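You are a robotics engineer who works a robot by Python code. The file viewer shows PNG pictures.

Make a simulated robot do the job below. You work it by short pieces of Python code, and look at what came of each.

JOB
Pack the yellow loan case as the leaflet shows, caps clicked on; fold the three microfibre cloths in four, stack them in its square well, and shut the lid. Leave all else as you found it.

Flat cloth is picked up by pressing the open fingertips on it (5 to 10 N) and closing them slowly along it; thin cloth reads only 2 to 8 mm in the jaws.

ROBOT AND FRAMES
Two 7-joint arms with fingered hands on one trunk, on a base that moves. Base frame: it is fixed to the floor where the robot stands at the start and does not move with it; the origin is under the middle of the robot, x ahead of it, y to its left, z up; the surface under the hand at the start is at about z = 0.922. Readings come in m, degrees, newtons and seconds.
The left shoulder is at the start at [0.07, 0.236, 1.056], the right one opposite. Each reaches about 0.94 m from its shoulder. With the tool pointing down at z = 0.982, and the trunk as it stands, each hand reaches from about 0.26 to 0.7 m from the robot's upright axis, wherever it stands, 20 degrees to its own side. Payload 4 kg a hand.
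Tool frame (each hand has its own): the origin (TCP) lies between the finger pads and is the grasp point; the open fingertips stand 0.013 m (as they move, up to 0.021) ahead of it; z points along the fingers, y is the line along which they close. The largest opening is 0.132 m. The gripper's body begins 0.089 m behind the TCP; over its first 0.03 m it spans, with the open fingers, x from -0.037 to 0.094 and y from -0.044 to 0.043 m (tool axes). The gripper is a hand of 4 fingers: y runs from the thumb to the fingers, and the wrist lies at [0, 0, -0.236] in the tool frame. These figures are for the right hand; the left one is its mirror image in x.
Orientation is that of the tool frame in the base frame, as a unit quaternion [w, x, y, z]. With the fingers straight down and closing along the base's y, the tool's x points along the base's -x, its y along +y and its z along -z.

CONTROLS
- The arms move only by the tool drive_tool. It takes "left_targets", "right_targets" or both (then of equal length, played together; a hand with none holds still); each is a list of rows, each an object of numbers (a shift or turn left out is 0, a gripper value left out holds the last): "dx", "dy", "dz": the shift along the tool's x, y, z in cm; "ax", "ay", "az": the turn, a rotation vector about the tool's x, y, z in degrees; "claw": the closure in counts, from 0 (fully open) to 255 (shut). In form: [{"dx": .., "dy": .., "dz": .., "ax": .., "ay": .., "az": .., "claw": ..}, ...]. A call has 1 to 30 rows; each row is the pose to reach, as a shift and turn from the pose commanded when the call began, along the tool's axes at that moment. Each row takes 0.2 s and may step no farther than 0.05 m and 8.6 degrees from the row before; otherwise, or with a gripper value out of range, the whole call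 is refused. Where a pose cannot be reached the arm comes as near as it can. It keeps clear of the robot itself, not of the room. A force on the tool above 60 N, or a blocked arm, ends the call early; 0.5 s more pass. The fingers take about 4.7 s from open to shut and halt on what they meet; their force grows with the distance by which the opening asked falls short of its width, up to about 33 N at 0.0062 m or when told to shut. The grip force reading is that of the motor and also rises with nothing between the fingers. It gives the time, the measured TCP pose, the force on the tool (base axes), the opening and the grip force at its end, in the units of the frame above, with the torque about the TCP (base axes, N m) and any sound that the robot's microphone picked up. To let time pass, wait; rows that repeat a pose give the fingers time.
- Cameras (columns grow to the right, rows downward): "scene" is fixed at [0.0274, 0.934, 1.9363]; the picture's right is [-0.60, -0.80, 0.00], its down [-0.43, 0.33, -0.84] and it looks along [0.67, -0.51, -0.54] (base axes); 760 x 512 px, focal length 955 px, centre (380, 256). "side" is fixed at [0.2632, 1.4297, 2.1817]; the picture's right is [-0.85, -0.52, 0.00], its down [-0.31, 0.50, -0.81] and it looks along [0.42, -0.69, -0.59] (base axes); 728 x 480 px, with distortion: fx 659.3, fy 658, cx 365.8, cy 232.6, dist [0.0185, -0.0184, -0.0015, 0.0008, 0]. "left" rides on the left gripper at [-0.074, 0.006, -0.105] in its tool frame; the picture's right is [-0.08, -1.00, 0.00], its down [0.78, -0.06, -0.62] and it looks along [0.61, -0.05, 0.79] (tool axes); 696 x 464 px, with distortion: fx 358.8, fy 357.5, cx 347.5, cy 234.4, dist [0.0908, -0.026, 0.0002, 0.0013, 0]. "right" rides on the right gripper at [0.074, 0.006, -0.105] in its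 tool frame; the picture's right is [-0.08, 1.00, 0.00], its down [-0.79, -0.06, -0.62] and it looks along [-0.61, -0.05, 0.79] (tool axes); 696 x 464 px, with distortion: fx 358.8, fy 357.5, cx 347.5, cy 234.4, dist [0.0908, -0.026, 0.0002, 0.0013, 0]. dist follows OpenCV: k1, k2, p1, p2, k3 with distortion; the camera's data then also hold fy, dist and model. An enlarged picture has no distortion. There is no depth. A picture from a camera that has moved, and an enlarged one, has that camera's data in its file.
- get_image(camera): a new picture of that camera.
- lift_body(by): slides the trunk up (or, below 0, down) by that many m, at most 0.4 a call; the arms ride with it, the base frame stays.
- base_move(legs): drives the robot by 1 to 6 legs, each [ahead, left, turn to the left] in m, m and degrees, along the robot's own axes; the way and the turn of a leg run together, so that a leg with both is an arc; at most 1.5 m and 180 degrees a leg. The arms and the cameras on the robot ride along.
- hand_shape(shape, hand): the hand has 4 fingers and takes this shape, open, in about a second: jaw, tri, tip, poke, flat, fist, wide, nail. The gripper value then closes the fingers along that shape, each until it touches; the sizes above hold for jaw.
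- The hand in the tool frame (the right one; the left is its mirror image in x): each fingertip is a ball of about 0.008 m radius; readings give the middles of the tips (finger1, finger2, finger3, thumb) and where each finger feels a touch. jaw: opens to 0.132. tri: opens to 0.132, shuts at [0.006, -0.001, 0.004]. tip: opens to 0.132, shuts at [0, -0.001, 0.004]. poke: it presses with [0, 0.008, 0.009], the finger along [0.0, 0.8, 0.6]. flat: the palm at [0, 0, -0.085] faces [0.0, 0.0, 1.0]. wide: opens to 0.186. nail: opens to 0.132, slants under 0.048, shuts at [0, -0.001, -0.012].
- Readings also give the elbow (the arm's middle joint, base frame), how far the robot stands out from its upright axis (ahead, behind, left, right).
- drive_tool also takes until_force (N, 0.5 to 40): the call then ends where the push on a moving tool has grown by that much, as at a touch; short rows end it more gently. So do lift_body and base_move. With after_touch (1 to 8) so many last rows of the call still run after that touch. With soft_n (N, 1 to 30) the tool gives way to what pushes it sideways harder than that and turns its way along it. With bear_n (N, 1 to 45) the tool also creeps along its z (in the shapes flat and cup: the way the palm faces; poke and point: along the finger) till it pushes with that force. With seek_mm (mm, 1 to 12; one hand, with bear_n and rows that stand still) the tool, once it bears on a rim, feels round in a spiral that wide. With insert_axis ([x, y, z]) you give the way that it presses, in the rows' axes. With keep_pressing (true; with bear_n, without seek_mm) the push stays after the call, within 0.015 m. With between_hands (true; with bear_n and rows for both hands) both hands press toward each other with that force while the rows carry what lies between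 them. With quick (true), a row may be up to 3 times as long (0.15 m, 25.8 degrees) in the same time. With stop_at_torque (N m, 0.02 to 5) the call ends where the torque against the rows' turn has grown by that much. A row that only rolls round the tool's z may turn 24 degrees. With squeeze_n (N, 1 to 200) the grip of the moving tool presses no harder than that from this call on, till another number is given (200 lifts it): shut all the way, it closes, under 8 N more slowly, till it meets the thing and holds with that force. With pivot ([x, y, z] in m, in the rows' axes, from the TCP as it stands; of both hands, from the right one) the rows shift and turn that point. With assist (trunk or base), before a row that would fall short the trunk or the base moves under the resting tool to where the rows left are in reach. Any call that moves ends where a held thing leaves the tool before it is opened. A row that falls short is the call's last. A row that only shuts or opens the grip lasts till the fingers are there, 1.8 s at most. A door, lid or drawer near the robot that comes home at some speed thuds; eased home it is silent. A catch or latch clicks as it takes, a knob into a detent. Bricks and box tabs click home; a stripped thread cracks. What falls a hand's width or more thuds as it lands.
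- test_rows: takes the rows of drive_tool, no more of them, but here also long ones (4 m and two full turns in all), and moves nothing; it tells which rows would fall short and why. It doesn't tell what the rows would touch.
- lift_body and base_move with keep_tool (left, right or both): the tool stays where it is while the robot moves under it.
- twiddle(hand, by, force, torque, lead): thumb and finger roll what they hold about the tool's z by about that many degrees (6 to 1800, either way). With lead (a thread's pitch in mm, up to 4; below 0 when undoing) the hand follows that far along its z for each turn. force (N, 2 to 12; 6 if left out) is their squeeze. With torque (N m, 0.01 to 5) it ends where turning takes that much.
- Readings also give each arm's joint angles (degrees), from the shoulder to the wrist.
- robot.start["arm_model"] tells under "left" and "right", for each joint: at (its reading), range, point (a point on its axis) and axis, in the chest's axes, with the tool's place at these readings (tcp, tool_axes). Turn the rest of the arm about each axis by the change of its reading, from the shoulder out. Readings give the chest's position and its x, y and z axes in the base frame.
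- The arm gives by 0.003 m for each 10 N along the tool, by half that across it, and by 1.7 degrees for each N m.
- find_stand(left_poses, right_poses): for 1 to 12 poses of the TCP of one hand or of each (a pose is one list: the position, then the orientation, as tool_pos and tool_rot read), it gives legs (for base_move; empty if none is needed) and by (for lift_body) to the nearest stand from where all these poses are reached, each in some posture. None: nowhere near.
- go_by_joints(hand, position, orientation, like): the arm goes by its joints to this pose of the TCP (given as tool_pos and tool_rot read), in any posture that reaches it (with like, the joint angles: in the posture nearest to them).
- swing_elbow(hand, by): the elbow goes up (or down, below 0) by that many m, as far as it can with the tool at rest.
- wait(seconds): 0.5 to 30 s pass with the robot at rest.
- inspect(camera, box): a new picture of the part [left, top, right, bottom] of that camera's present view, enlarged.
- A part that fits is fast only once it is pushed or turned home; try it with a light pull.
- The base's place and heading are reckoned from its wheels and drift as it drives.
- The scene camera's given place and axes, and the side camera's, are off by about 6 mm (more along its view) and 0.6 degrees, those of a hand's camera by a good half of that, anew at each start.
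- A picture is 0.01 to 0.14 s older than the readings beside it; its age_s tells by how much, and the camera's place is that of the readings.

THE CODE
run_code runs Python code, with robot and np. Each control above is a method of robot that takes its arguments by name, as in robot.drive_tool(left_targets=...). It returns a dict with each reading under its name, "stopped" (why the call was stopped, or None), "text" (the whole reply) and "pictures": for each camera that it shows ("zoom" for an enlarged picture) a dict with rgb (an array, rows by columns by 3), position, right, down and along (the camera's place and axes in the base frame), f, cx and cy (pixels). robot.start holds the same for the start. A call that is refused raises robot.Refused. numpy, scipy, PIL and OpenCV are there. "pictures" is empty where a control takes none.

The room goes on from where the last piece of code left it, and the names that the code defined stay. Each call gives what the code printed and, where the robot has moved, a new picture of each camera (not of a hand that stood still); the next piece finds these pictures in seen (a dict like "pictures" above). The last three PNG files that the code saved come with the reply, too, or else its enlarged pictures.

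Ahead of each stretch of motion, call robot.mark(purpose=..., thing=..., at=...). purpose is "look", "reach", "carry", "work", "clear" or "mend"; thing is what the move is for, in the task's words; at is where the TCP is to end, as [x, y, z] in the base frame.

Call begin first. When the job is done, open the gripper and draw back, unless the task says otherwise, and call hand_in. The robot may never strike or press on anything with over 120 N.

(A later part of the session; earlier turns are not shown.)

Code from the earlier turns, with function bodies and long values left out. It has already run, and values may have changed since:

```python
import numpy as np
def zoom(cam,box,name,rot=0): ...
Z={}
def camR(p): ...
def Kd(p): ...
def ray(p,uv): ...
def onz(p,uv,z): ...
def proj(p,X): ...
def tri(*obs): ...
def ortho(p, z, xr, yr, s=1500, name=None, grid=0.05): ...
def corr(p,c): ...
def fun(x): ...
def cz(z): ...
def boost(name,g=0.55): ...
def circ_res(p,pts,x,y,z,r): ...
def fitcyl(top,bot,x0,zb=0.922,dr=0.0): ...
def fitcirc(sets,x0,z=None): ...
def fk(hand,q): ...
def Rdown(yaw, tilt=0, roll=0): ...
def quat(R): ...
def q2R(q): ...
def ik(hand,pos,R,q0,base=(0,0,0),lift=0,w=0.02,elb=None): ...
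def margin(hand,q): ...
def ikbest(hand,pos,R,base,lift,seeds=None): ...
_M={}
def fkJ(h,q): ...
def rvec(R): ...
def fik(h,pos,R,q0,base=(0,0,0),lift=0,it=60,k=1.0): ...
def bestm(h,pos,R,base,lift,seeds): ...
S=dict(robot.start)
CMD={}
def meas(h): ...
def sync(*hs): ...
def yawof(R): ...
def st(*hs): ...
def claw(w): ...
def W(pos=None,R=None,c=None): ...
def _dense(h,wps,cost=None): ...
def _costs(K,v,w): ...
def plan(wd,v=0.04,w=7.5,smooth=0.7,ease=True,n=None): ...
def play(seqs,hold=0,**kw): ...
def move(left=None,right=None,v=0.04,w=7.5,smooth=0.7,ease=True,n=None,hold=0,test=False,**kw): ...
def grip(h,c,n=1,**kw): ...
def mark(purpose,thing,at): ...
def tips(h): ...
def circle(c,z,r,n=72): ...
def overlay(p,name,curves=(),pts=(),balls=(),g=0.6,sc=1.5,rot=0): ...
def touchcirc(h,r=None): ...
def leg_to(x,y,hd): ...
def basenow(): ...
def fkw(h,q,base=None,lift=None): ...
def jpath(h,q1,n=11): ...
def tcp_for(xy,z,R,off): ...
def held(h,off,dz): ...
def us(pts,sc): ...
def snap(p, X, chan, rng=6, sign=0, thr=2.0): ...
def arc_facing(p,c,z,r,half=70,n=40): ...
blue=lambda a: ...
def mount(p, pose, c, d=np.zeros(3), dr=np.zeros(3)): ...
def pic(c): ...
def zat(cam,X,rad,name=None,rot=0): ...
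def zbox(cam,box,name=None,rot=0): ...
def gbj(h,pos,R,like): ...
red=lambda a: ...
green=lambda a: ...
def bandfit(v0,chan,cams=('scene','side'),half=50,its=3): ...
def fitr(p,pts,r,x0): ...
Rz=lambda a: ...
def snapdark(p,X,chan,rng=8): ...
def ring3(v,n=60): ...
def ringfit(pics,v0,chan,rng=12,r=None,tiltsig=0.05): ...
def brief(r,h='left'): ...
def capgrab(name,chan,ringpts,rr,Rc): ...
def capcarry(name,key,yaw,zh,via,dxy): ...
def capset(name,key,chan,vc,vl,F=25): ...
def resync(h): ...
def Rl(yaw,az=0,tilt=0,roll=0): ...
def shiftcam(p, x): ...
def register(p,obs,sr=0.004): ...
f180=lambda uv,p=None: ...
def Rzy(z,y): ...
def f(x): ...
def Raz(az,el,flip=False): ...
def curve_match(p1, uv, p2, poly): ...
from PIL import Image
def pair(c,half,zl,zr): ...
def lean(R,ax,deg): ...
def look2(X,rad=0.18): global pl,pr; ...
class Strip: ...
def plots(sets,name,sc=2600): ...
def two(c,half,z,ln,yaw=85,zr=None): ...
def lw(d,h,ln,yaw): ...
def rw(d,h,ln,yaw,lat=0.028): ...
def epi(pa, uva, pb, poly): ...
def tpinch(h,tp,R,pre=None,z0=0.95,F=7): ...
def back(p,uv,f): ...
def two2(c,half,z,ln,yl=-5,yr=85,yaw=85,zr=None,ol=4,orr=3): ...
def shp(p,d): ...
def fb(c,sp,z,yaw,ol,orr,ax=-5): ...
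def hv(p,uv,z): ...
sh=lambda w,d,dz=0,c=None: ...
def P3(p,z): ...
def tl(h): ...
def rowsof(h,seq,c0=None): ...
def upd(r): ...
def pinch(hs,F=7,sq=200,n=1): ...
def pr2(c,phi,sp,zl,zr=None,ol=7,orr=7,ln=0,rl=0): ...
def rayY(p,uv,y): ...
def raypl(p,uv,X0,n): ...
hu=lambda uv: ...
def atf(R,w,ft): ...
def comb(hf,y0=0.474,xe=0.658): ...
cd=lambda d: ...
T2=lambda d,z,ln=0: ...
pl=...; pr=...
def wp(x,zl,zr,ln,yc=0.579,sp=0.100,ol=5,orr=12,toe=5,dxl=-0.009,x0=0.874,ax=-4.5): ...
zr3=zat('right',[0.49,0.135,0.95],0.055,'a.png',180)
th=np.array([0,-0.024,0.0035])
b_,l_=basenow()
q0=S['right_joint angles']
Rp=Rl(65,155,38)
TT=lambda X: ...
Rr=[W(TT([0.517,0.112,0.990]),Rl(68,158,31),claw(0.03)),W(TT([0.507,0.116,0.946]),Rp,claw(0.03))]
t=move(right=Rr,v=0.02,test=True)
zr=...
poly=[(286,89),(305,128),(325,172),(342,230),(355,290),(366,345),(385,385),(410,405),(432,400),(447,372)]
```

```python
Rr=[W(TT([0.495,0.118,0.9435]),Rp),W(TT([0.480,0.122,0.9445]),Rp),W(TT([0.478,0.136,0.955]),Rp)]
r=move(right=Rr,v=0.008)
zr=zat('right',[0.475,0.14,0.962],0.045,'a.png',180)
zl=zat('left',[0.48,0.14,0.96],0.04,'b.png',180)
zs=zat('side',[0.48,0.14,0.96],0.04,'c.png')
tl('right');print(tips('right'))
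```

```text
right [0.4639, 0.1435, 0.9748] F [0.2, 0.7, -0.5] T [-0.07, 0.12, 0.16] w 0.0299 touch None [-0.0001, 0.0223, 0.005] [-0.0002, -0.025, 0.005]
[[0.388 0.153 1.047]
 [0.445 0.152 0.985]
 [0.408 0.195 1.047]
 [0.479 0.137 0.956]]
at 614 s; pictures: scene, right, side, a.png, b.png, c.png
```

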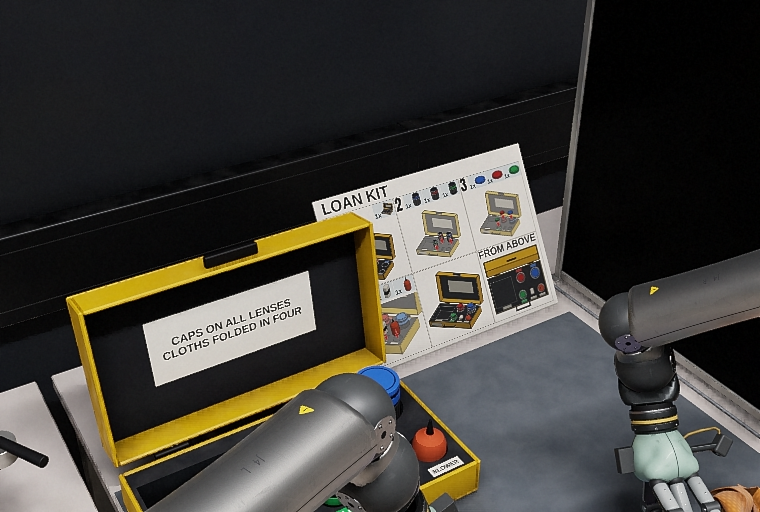

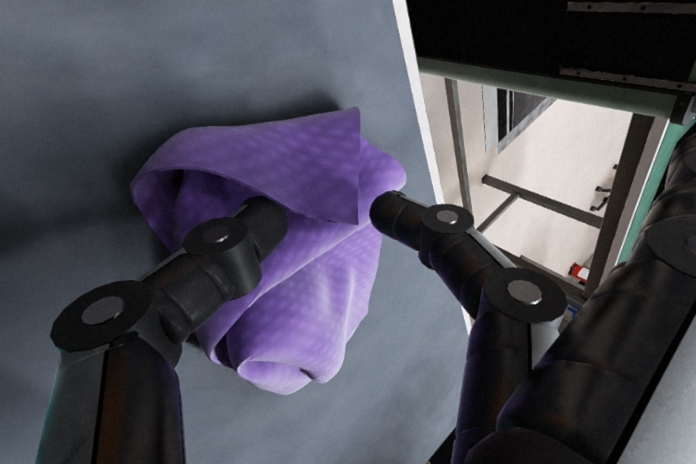

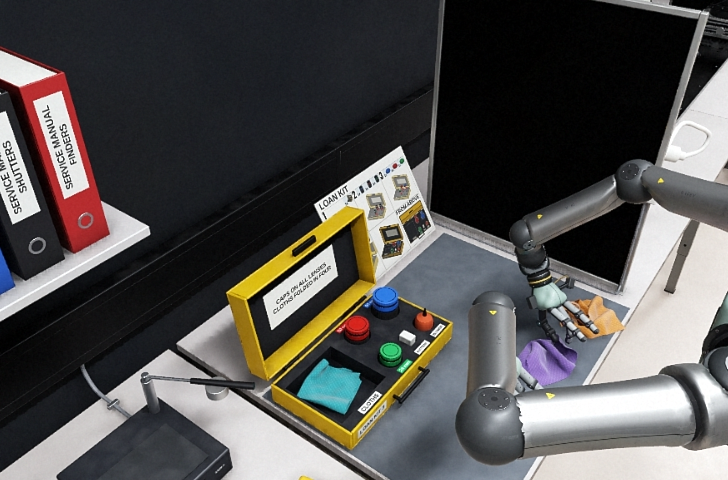

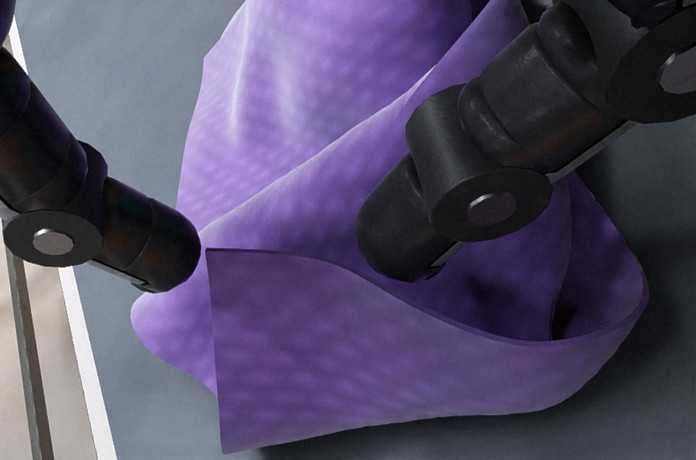

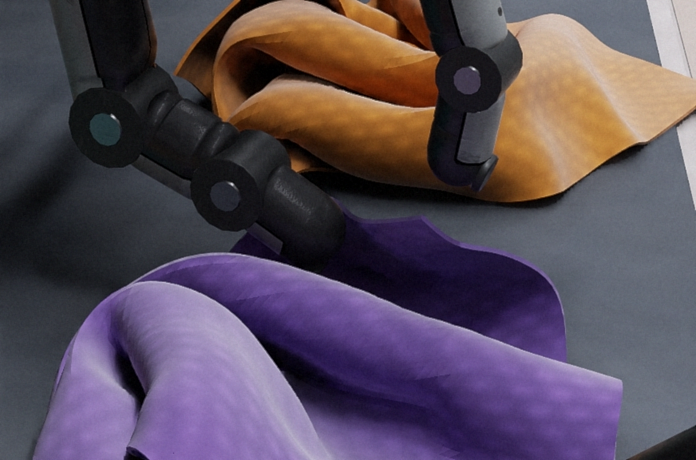

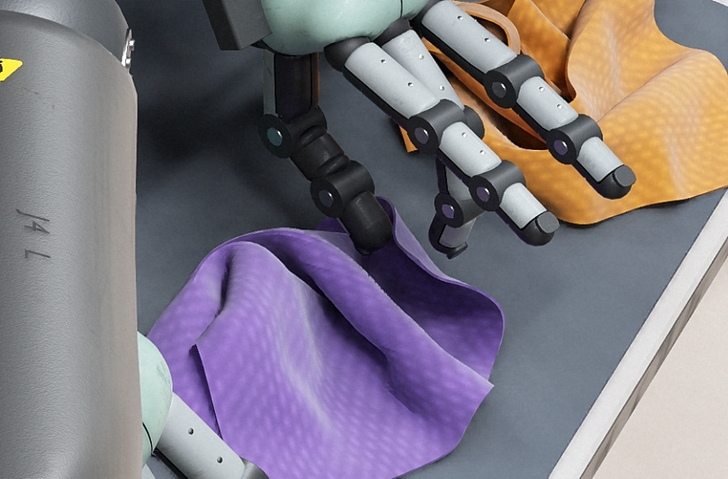

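```python
def i180(p,X): return (np.array([695,459])-proj(p,np.array(X,float))).round()
print('thumb in left',i180(zl,tips('right')[3]),'finger',i180(zl,tips('right')[1]),'side',proj(zs,tips('right')[3]).round(),proj(zs,tips('right')[1]).round())
for nm,q in [('corner',(207,249)),('e1a',(330,262)),('e1b',(400,300)),('e2a',(214,350)),('e2b',(222,452))]:
    for z in (0.95,0.96,0.97,0.98):
        X=onz(zr,f180(q),z);print(nm,X.round(3),i180(zl,X),proj(zs,X).round())
zs2=zat('side',[0.465,0.135,0.965],0.03,'c.png')
im=Image.fromarray(zl['rgb']).rotate(180).crop((250,130,600,360)).resize((1050,690),Image.LANCZOS);im=Image.fromarray(np.clip(np.array(im)*2.0,0,255).astype(np.uint8));im.save('b.png')
im=Image.fromarray(zs['rgb']).crop((300,160,540,340)).resize((960,720),Image.LANCZOS);im=Image.fromarray(np.clip(np.array(im)*1.5,0,255).astype(np.uint8));im.save('c.png')
```

```text
thumb in left [349. 238.] finger [505. 158.] side [368. 243.] [446. 247.]
corner [0.444 0.18  0.95 ] [511. 346.] [414. 347.]
corner [0.447 0.169 0.96 ] [494. 284.] [419. 311.]
corner [0.451 0.157 0.97 ] [478. 224.] [423. 274.]
corner [0.454 0.146 0.98 ] [463. 164.] [428. 238.]
e1a [0.466 0.148 0.95 ] [405. 281.] [387. 281.]
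e1a [0.467 0.14  0.96 ] [399. 228.] [394. 251.]
e1a [0.469 0.131 0.97 ] [394. 176.] [401. 221.]
e1a [0.47  0.123 0.98 ] [388. 123.] [407. 191.]
e1b [0.472 0.129 0.95 ] [377. 246.] [388. 249.]
e1b [0.473 0.123 0.96 ] [374. 197.] [395. 222.]
e1b [0.474 0.116 0.97 ] [371. 149.] [401. 195.]
e1b [0.475 0.109 0.98 ] [368. 101.] [408. 168.]
e2a [0.432 0.154 0.95 ] [546. 295.] [459. 319.]
e2a [0.437 0.145 0.96 ] [527. 241.] [460. 285.]
e2a [0.441 0.136 0.97 ] [509. 186.] [460. 252.]
e2a [0.446 0.127 0.98 ] [490. 133.] [461. 218.]
e2b [0.423 0.133 0.95 ] [572. 256.] [496. 296.]
e2b [0.428 0.126 0.96 ] [552. 207.] [493. 264.]
e2b [0.434 0.119 0.97 ] [531. 158.] [490. 233.]
e2b [0.439 0.111 0.98 ] [511. 108.] [487. 201.]
at 614 s; pictures: b.png, c.png
```

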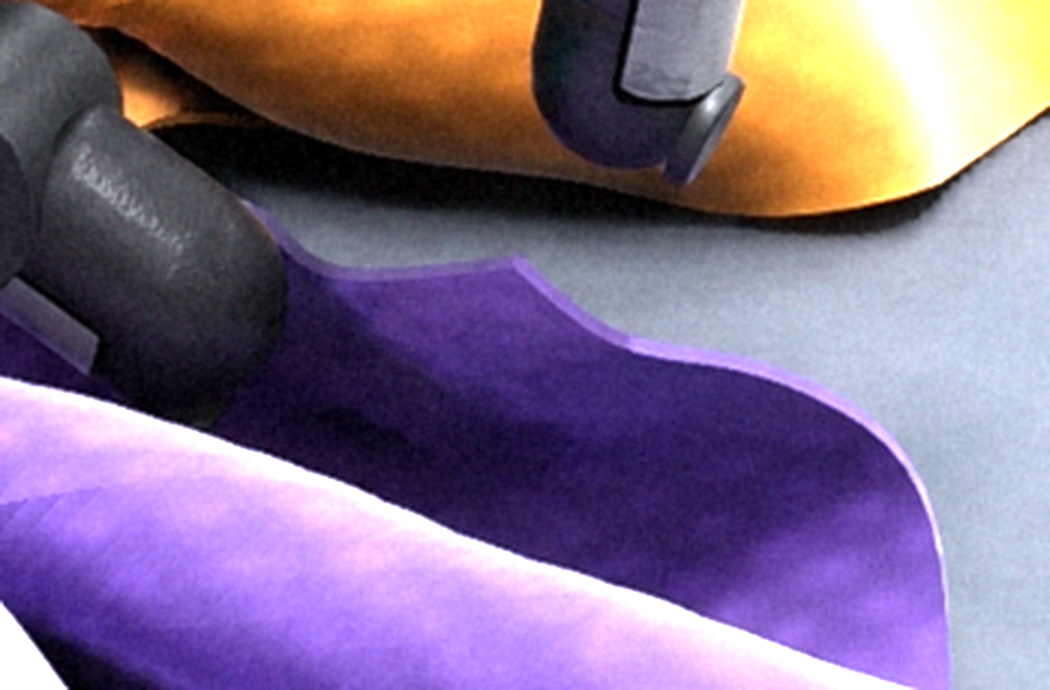

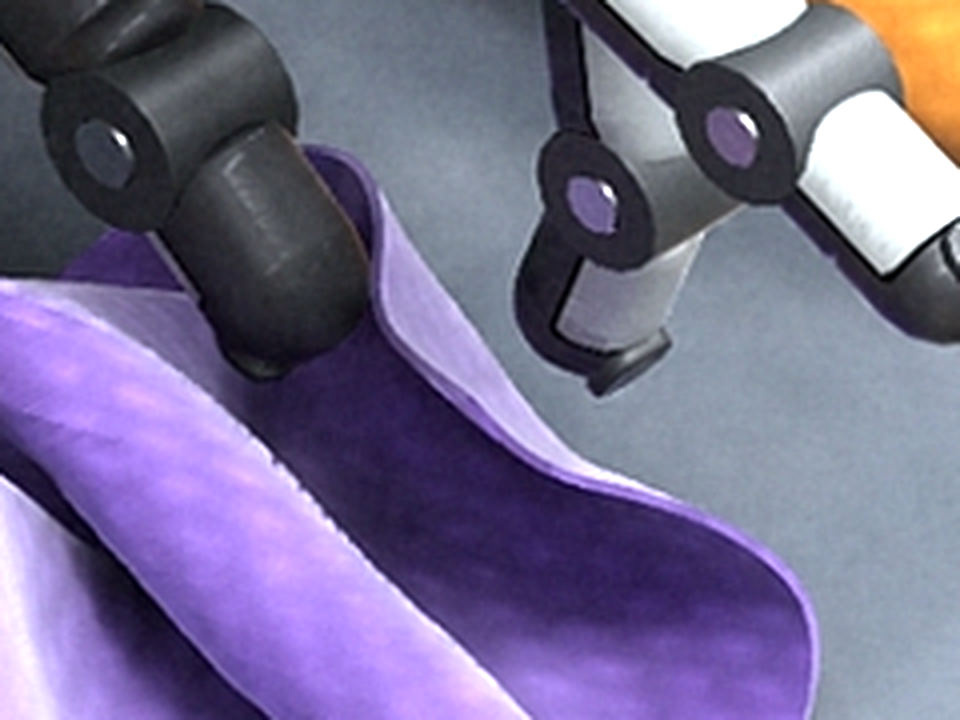

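```python
q0=S['right_joint angles']
Pp=np.array([0.456,0.141,0.9625])
for yaw,tl_ in [(130,20),(130,14),(140,18),(120,22)]:
    R2=Rl(yaw,90+yaw,tl_)
    tcp=Pp-R2@np.array([0,0,0.004])
    m=bestm('right',tcp,R2,b_,l_,[q0])
    print(yaw,tl_,round(m[0],1),m[1].round(),tcp)
    t=move(right=[W(tcp,R2)],v=0.02,test=True)
```

```text
130 20 15.6 [  90.   21. -130.   91.  -68.    8.  -68.] [0.457 0.142 0.966]
11 rows: every row is in reach
right fingertips at the last pose, as now bent (base frame): [[0.403, 0.066, 1.014], [0.441, 0.128, 0.971], [0.373, 0.101, 1.014], [0.475, 0.157, 0.956]]
130 14 18.3 [  90.   27. -128.   96.  -66.    1.  -68.] [0.457 0.142 0.966]
11 rows: every row is in reach
right fingertips at the last pose, as now bent (base frame): [[0.399, 0.063, 1.005], [0.441, 0.128, 0.969], [0.37, 0.098, 1.005], [0.476, 0.157, 0.958]]
140 18 16.1 [  90.   22. -130.   94.  -68.    2.  -75.] [0.457 0.142 0.966]
12 rows: every row is in reach
right fingertips at the last pose, as now bent (base frame): [[0.416, 0.056, 1.011], [0.444, 0.125, 0.97], [0.38, 0.086, 1.011], [0.472, 0.16, 0.957]]
120 22 15.3 [  89.   20. -131.   87.  -69.   13.  -61.] [0.457 0.142 0.966]
10 rows: every row is in reach
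right fingertips at the last pose, as now bent (base frame): [[0.392, 0.077, 1.018], [0.439, 0.131, 0.972], [0.369, 0.117, 1.017], [0.477, 0.153, 0.955]]
at 614 s; pictures: scene, side
```

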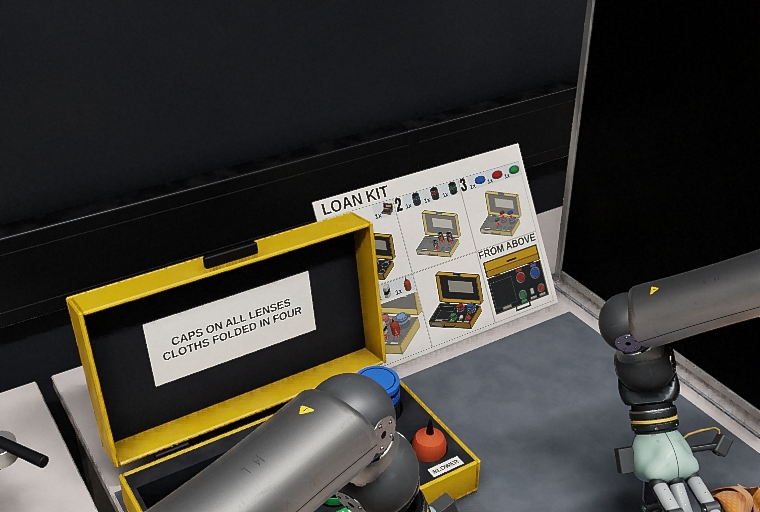

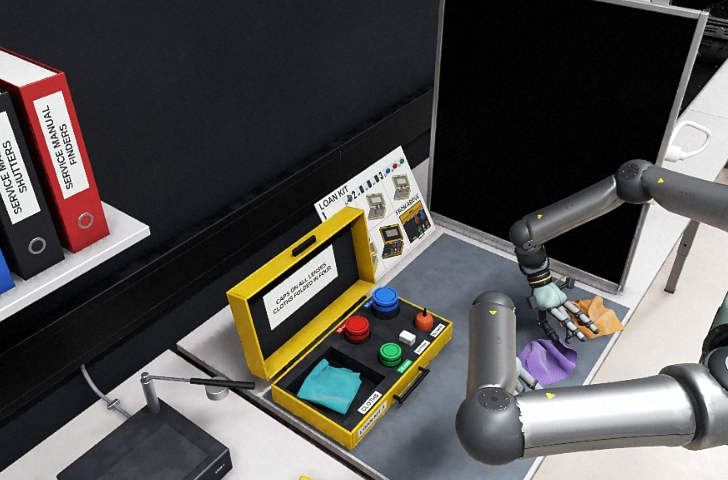

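```python
R1=Rl(100,190,32);R2=Rl(132,222,25)
Rr=[W(np.array([0.476,0.143,0.9565])-R1@th,R1),W(np.array([0.470,0.152,0.955])-R2@th,R2)]
t=move(right=Rr,v=0.01,test=True)
if 'every row' in t['text']:
    r=move(right=Rr,v=0.01)
    zr_o=zr
    zr=zat('right',[0.455,0.14,0.962],0.04,'a.png',180)
    zl=zat('left',[0.46,0.14,0.96],0.04,'b.png',180)
    zs=zat('side',[0.46,0.14,0.96],0.04,'c.png')
    tl('right');print(tips('right'))
```

```text
11 rows: every row is in reach
right fingertips at the last pose, as now bent (base frame): [[0.407, 0.063, 1.024], [0.44, 0.124, 0.975], [0.376, 0.098, 1.024], [0.472, 0.153, 0.956]]
right [0.4563, 0.1396, 0.9709] F [0.4, 0.3, -0.2] T [-0.05, 0.06, -0.02] w 0.0299 touch None [-0.0001, 0.0223, 0.005] [-0.0002, -0.025, 0.005]
[[0.407 0.064 1.025]
 [0.44  0.125 0.976]
 [0.377 0.098 1.025]
 [0.471 0.154 0.956]]
at 616 s; pictures: scene, right, side, a.png, b.png, c.png
```

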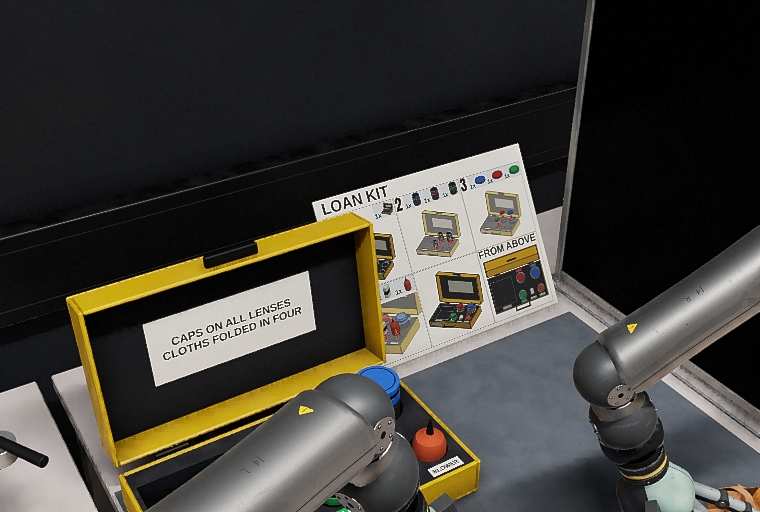

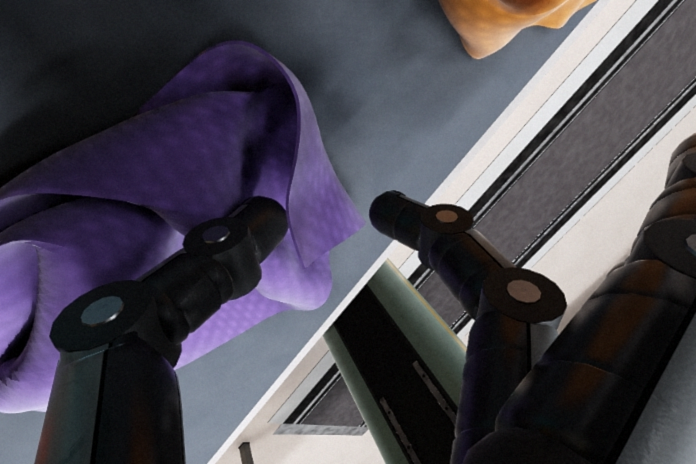

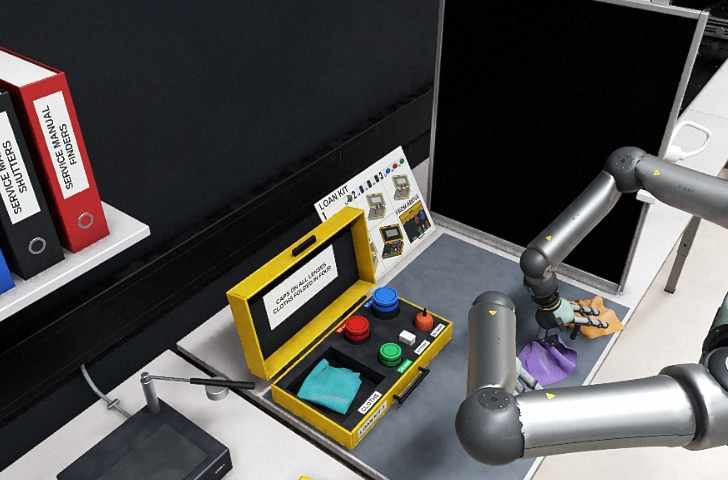

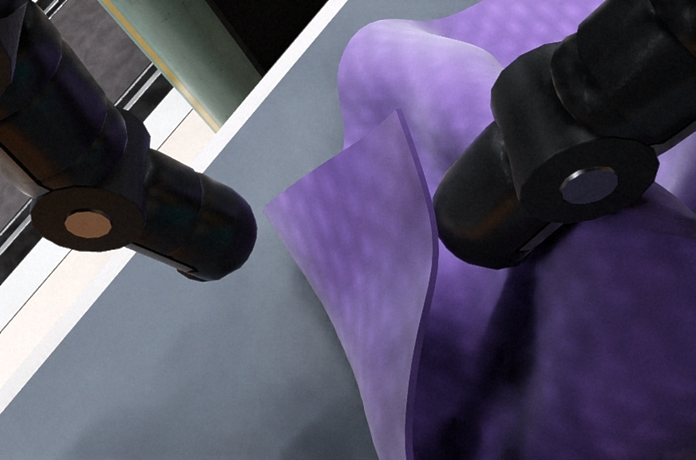

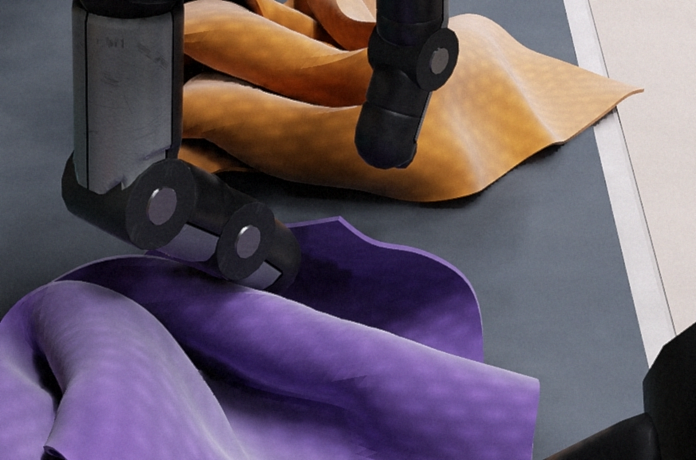

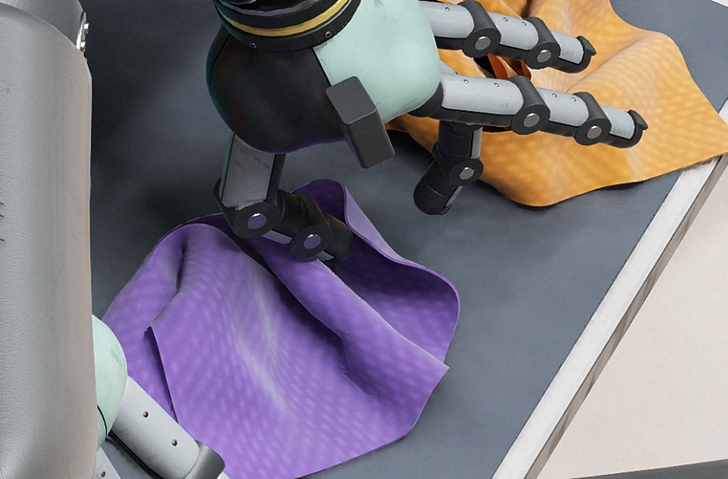

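```python
X,res=tri((zr,f180((398,110))),(zr_o,f180((207,249))));print(X,res)
print('thumb',i180(zl,tips('right')[3]),'finger',i180(zl,tips('right')[1]))
X2,res=tri((zr,f180((398,110))),(zl,f180((340+44,217+13))));print(X2,res)
p,R=meas('right');print('tool frame',R.T@(X-p),R.T@(X2-p))
poly=[(207,249),(280,251),(330,262),(400,300),(480,338)]
for q in [(420,170),(434,230),(430,290),(415,360)]:
    Y=epi(zr,q,zr_o,poly);print(q,Y,R.T@(Y[0]-p))
poly=[(207,249),(222,452)]
for q in [(360,140),(320,168),(270,204)]:
    Y=epi(zr,q,zr_o,poly);print(q,Y,R.T@(Y[0]-p))
```

```text
[0.448 0.166 0.962] [0.001 0.001]
thumb [302. 267.] finger [429. 144.]
[0.454 0.161 0.969] [0.001 0.001]
tool frame [-0.025 -0.014  0.003] [-0.017 -0.012 -0.004]
(420, 170) (array([0.457, 0.157, 0.958]), np.float64(0.00013630075054371806)) [-0.012 -0.017  0.007]
(434, 230) (array([0.464, 0.149, 0.954]), np.float64(9.732983062409978e-05)) [-0.002 -0.018  0.01 ]
(430, 290) (array([0.468, 0.139, 0.951]), np.float64(0.00026637583386511233)) [ 0.008 -0.016  0.014]
(415, 360) (array([0.472, 0.128, 0.95 ]), np.float64(0.00014208806722984253)) [ 0.019 -0.012  0.018]
(360, 140) (array([0.437, 0.162, 0.951]), np.float64(8.334566248955648e-07)) [-0.03  -0.009  0.018]
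(320, 168) (array([0.434, 0.152, 0.953]), np.float64(8.959016255501249e-05)) [-0.024 -0.     0.019]
(270, 204) (array([0.432, 0.14 , 0.957]), np.float64(1.4690899254608948e-05)) [-0.016  0.01   0.02 ]
at 616 s; pictures: none, as the robot has not moved
```

```python
p,R=CMD['right']
Rr=[W(p+R@np.array([-0.0115,-0.002,0.0135]),R,claw(0.021))]
r=move(right=Rr,v=0.006)
zr=zat('right',[0.445,0.145,0.955],0.04,'a.png',180)
r=grip('right',255)
zr1=zat('right',[0.445,0.145,0.955],0.04,'b.png',180)
zl=zat('left',[0.45,0.14,0.96],0.04,'c.png',180)
tl('right');print(tips('right'))
```

```text
right [0.4456, 0.1444, 0.9571] F [0.3, 0.6, -0.5] T [-0.12, 0.06, -0.01] w 0.0 touch None [0.0002, 0.0071, 0.0071] [-0.0002, -0.0086, 0.0052]
[[0.401 0.073 0.999]
 [0.439 0.138 0.954]
 [0.368 0.106 1.001]
 [0.45  0.148 0.949]]
at 620 s; pictures: scene, right, side, a.png, b.png, c.png
```

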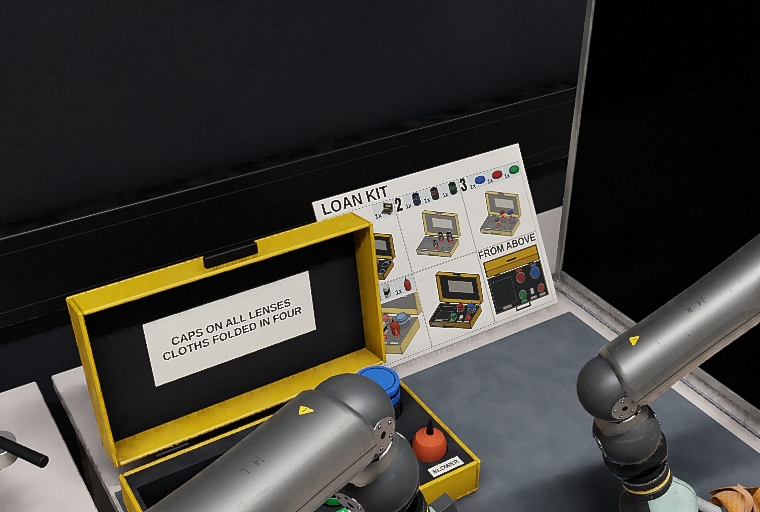

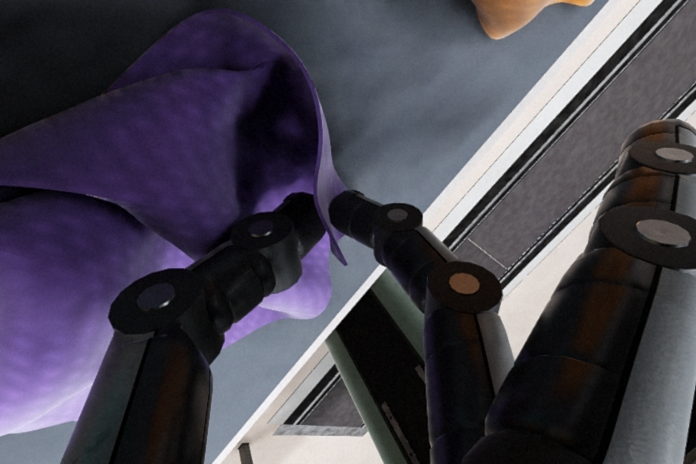

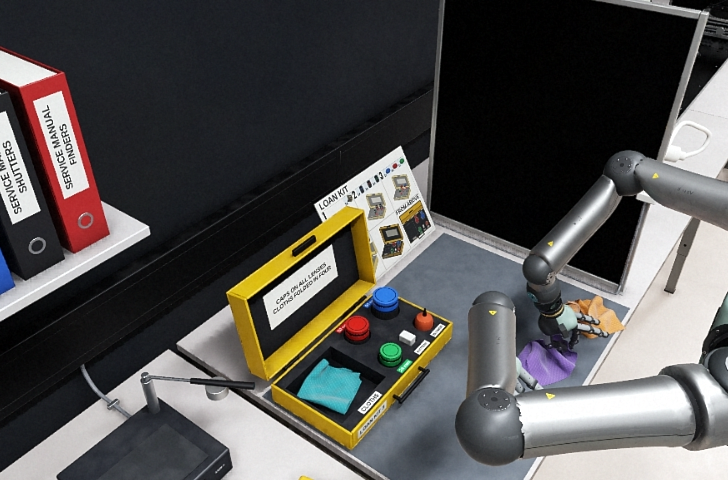

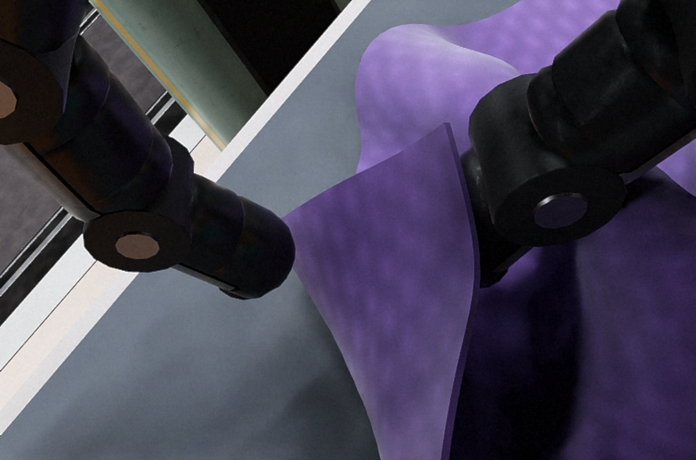

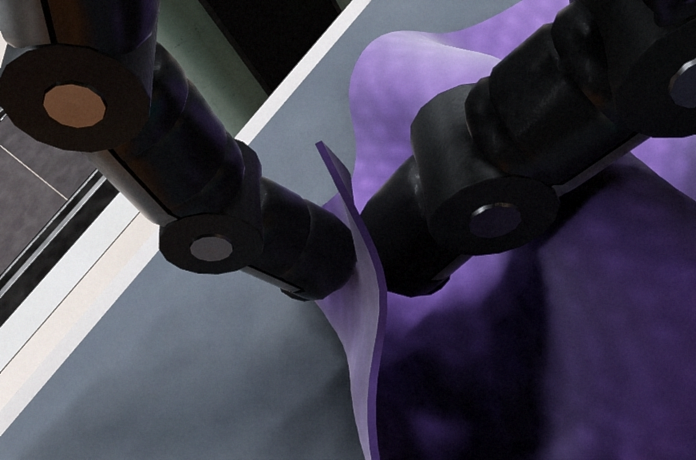

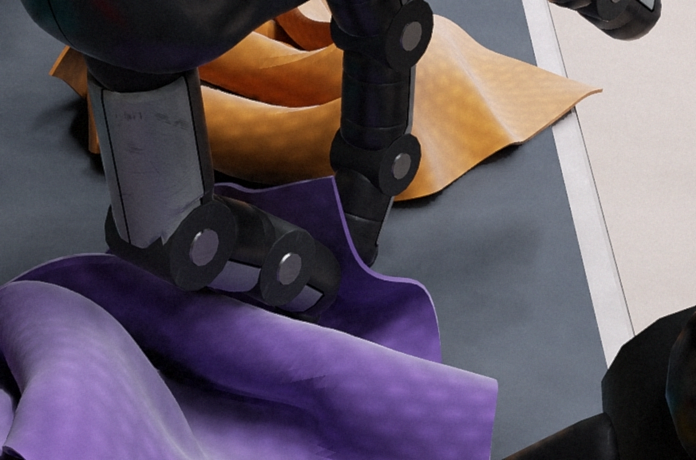

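```python
mark('carry','purple microfibre cloth',[0.50,0.42,1.28])
Rr=[W([0.452,0.155,1.02],Rl(125,215,14)),W([0.47,0.22,1.16],Rl(108,200,4)),W([0.495,0.34,1.26],Rl(92,80,0)),W([0.50,0.42,1.28],Rl(85,80,0))]
L=[W([0.51,0.525,1.11],Rl(86,-94,28)),W([0.505,0.555,1.10],Rl(86,-94,42)),W([0.50,0.575,1.085],Rl(86,-94,58)),W([0.50,0.58,1.08],Rl(86,-94,66),claw(0.03))]
t=move(left=L,right=Rr,v=0.022,test=True)
if 'every row' in t['text']:
    r=move(left=L,right=Rr,v=0.022)
    upd(robot.wait(seconds=2.0))
    look2([0.50,0.42,1.13],0.19)
    tl('left');tl('right')
```

```text
23 rows: every row is in reach
left fingertips at the last pose, as now bent (base frame): [[0.404, 0.606, 1.064], [0.478, 0.578, 1.079], [0.4, 0.59, 1.107], [0.525, 0.577, 1.08]]
right fingertips at the last pose, as now bent (base frame): [[0.407, 0.406, 1.286], [0.494, 0.421, 1.275], [0.409, 0.452, 1.287], [0.51, 0.42, 1.277]]
left [0.5015, 0.5815, 1.0813] F [0.0, 0.5, 1.4] T [0.18, -0.03, 0.02] w 0.0298 touch None [0.0004, 0.0235, 0.0049] [0.0003, -0.024, 0.0034]
right [0.5008, 0.4212, 1.2817] F [0.3, 0.5, -0.6] T [-0.08, 0.06, 0.02] w 0.0 touch None [0.0002, 0.0071, 0.0071] [-0.0002, -0.0086, 0.0052]
at 628 s; pictures: scene, right, left, side, s2.png, l.png, r.png
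```

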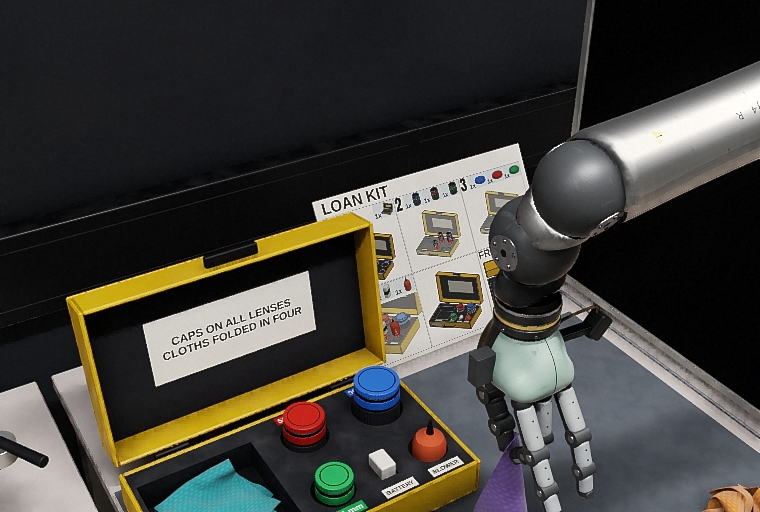

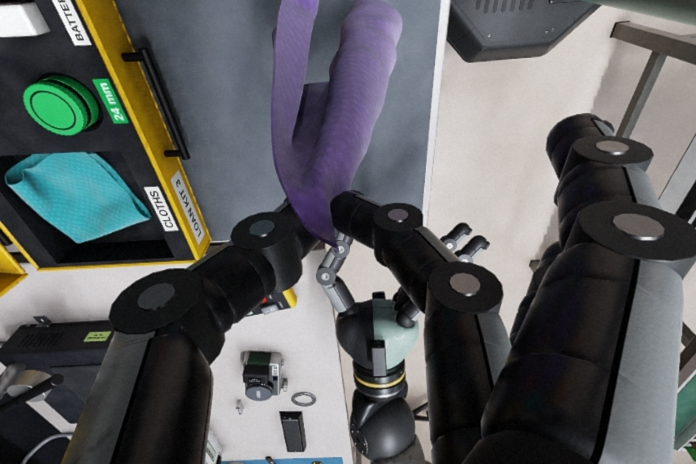

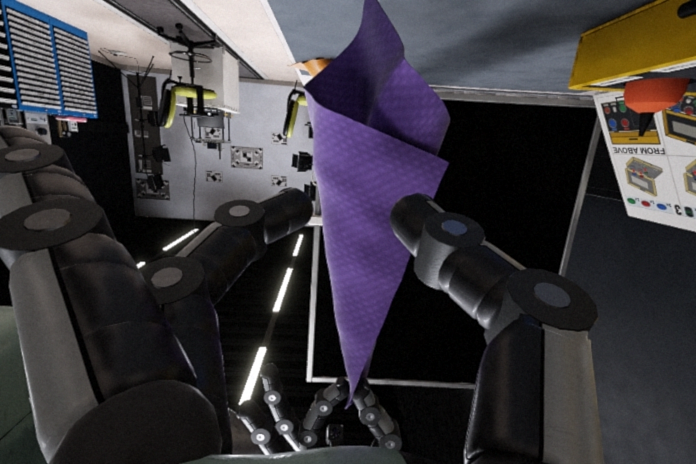

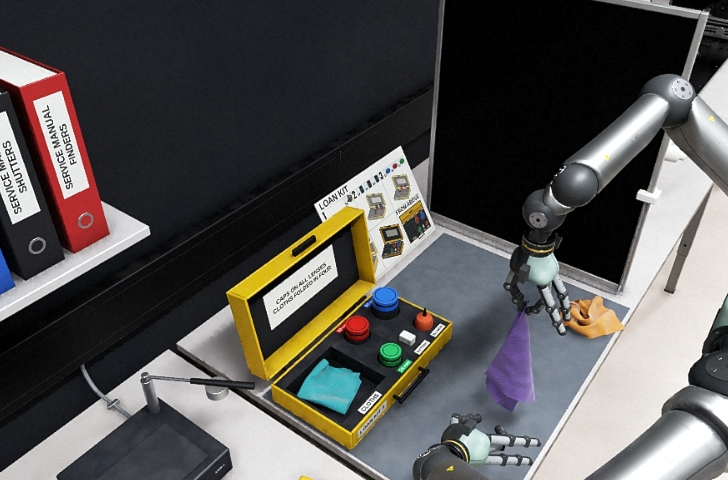

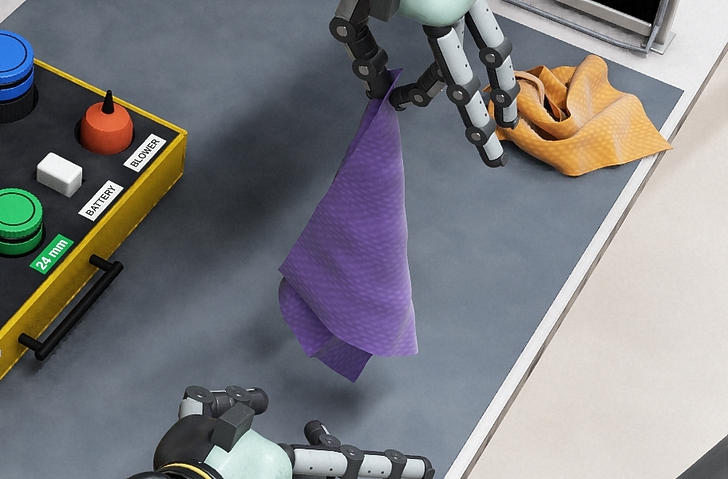

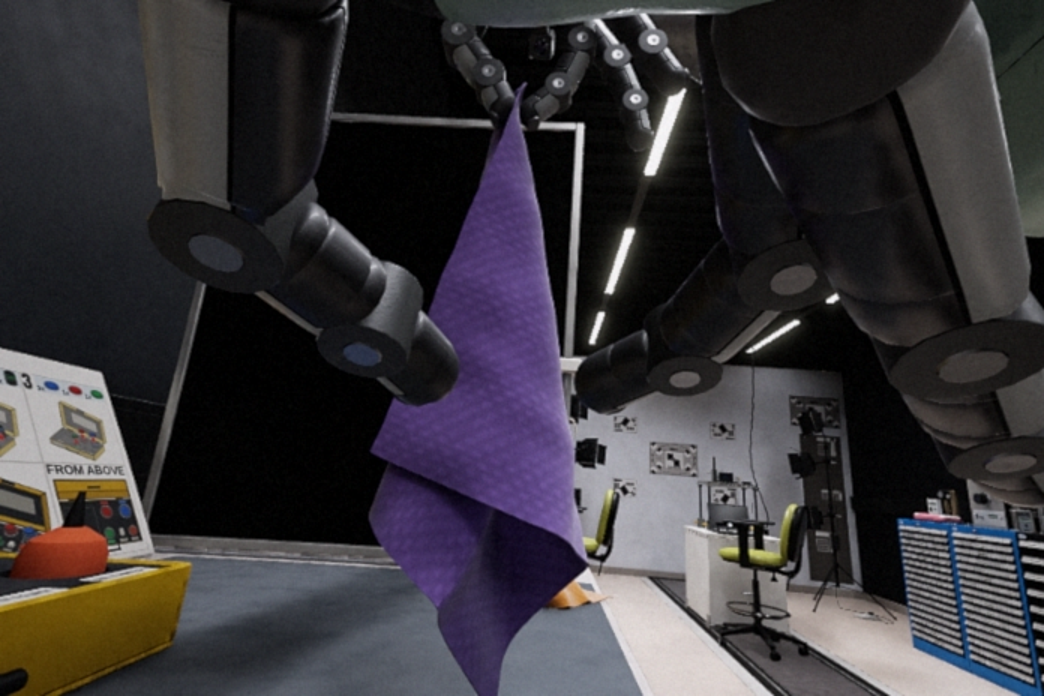

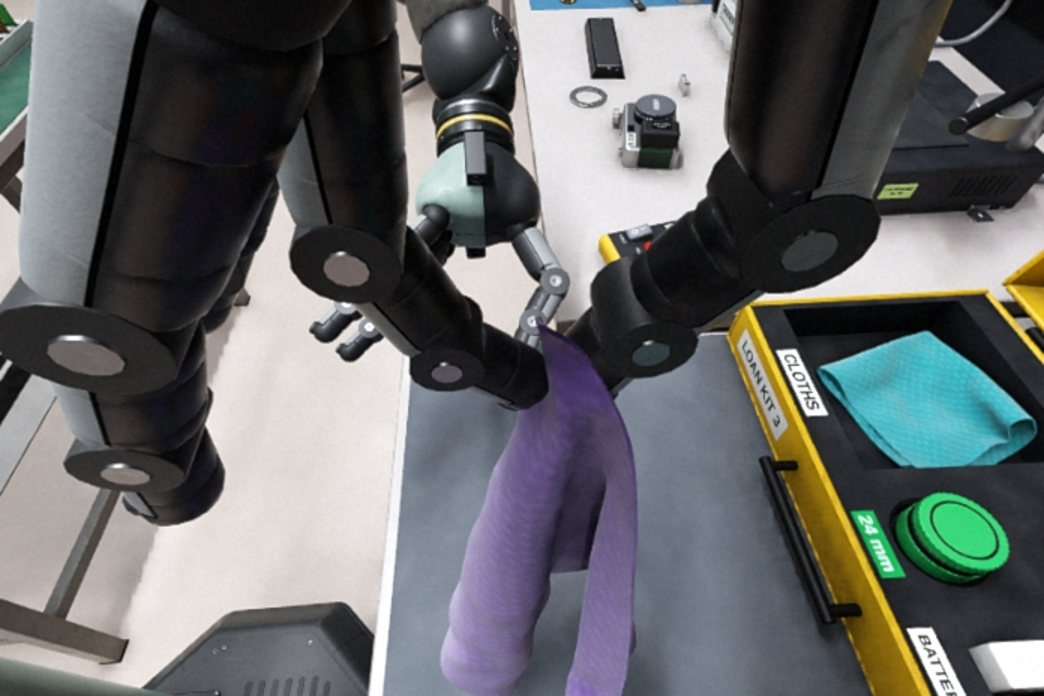

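```python
B,res=tri((pl,hu((371,452))),(Z['s2'],(279,268)));print('B',B,res)
E,res=tri((pl,hu((588,563))),(Z['s2'],(417,354)));print('roll',E,res)
C,res=tri((pl,hu((487,700))),(Z['s2'],(355,381)));print('C',C,res)
print((np.array([695,463])-proj(pr,B))*1.5,(np.array([695,463])-proj(pr,E))*1.5)
# points along the lower edge
def lowedge(p1,uvs,p2,poly):
    poly=np.array(poly,float);dens=np.concatenate([np.linspace(poly[i],poly[i+1],30) for i in range(len(poly)-1)])
    for uv in uvs:
        b=min(((tri((p1,uv),(p2,tuple(q)))) for q in dens),key=lambda t:t[1].sum());print(np.round(uv),b[0],b[1])
lowedge(pl,[hu(q) for q in [(400,466),(440,484),(490,506),(540,526)]],Z['s2'],[(279,268),(300,296),(335,338),(372,354),(417,354)])
```

```text
B [0.566 0.418 1.06 ] [0.003 0.003]
roll [0.449 0.399 1.011] [0.002 0.002]
C [0.495 0.394 0.943] [0.004 0.004]
[644.439 584.843] [444.342 678.179]
[428. 152.] [0.554 0.42  1.054] [0. 0.]
[402. 140.] [0.531 0.431 1.047] [0. 0.]
[368. 126.] [0.506 0.441 1.039] [0. 0.]
[335. 112.] [0.481 0.436 1.031] [0. 0.]
at 628 s; pictures: none, as the robot has not moved
```

```python
mark('reach','second corner of the purple cloth',[0.49,0.47,1.07])
Rr=[W([0.50,0.42,1.28],Rl(135,80,0)),W([0.50,0.42,1.28],Rl(185,80,0))]
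L=[W([0.502,0.565,1.082],Rl(83,-97,68)),W([0.502,0.545,1.085],Rl(80,-100,70),claw(0.018))]
t=move(left=L,right=Rr,v=0.02,w=6.5,test=True)
if 'every row' in t['text']:
    r=move(left=L,right=Rr,v=0.02,w=6.5)
    upd(robot.wait(seconds=2.0))
    look2([0.50,0.46,1.12],0.15)
    tl('left');tl('right')
```

```text
17 rows: every row is in reach
left fingertips at the last pose, as now bent (base frame): [[0.409, 0.579, 1.068], [0.48, 0.545, 1.085], [0.404, 0.567, 1.112], [0.527, 0.539, 1.085]]
right fingertips at the last pose, as now bent (base frame): [[0.531, 0.346, 1.278], [0.502, 0.414, 1.275], [0.486, 0.332, 1.282], [0.5, 0.43, 1.277]]
left [0.5032, 0.5469, 1.0868] F [0.0, 0.0, 1.5] T [0.22, -0.05, 0.02] w 0.0181 touch None [0.0003, 0.0176, 0.0049] [-0.0001, -0.0196, 0.0042]
right [0.5005, 0.4209, 1.282] F [0.0, 0.5, -0.5] T [-0.1, 0.01, 0.01] w 0.0 touch None [0.0002, 0.0071, 0.0071] [-0.0004, -0.0085, 0.0043]
at 635 s; pictures: scene, right, left, side, s2.png, l.png, r.png
```

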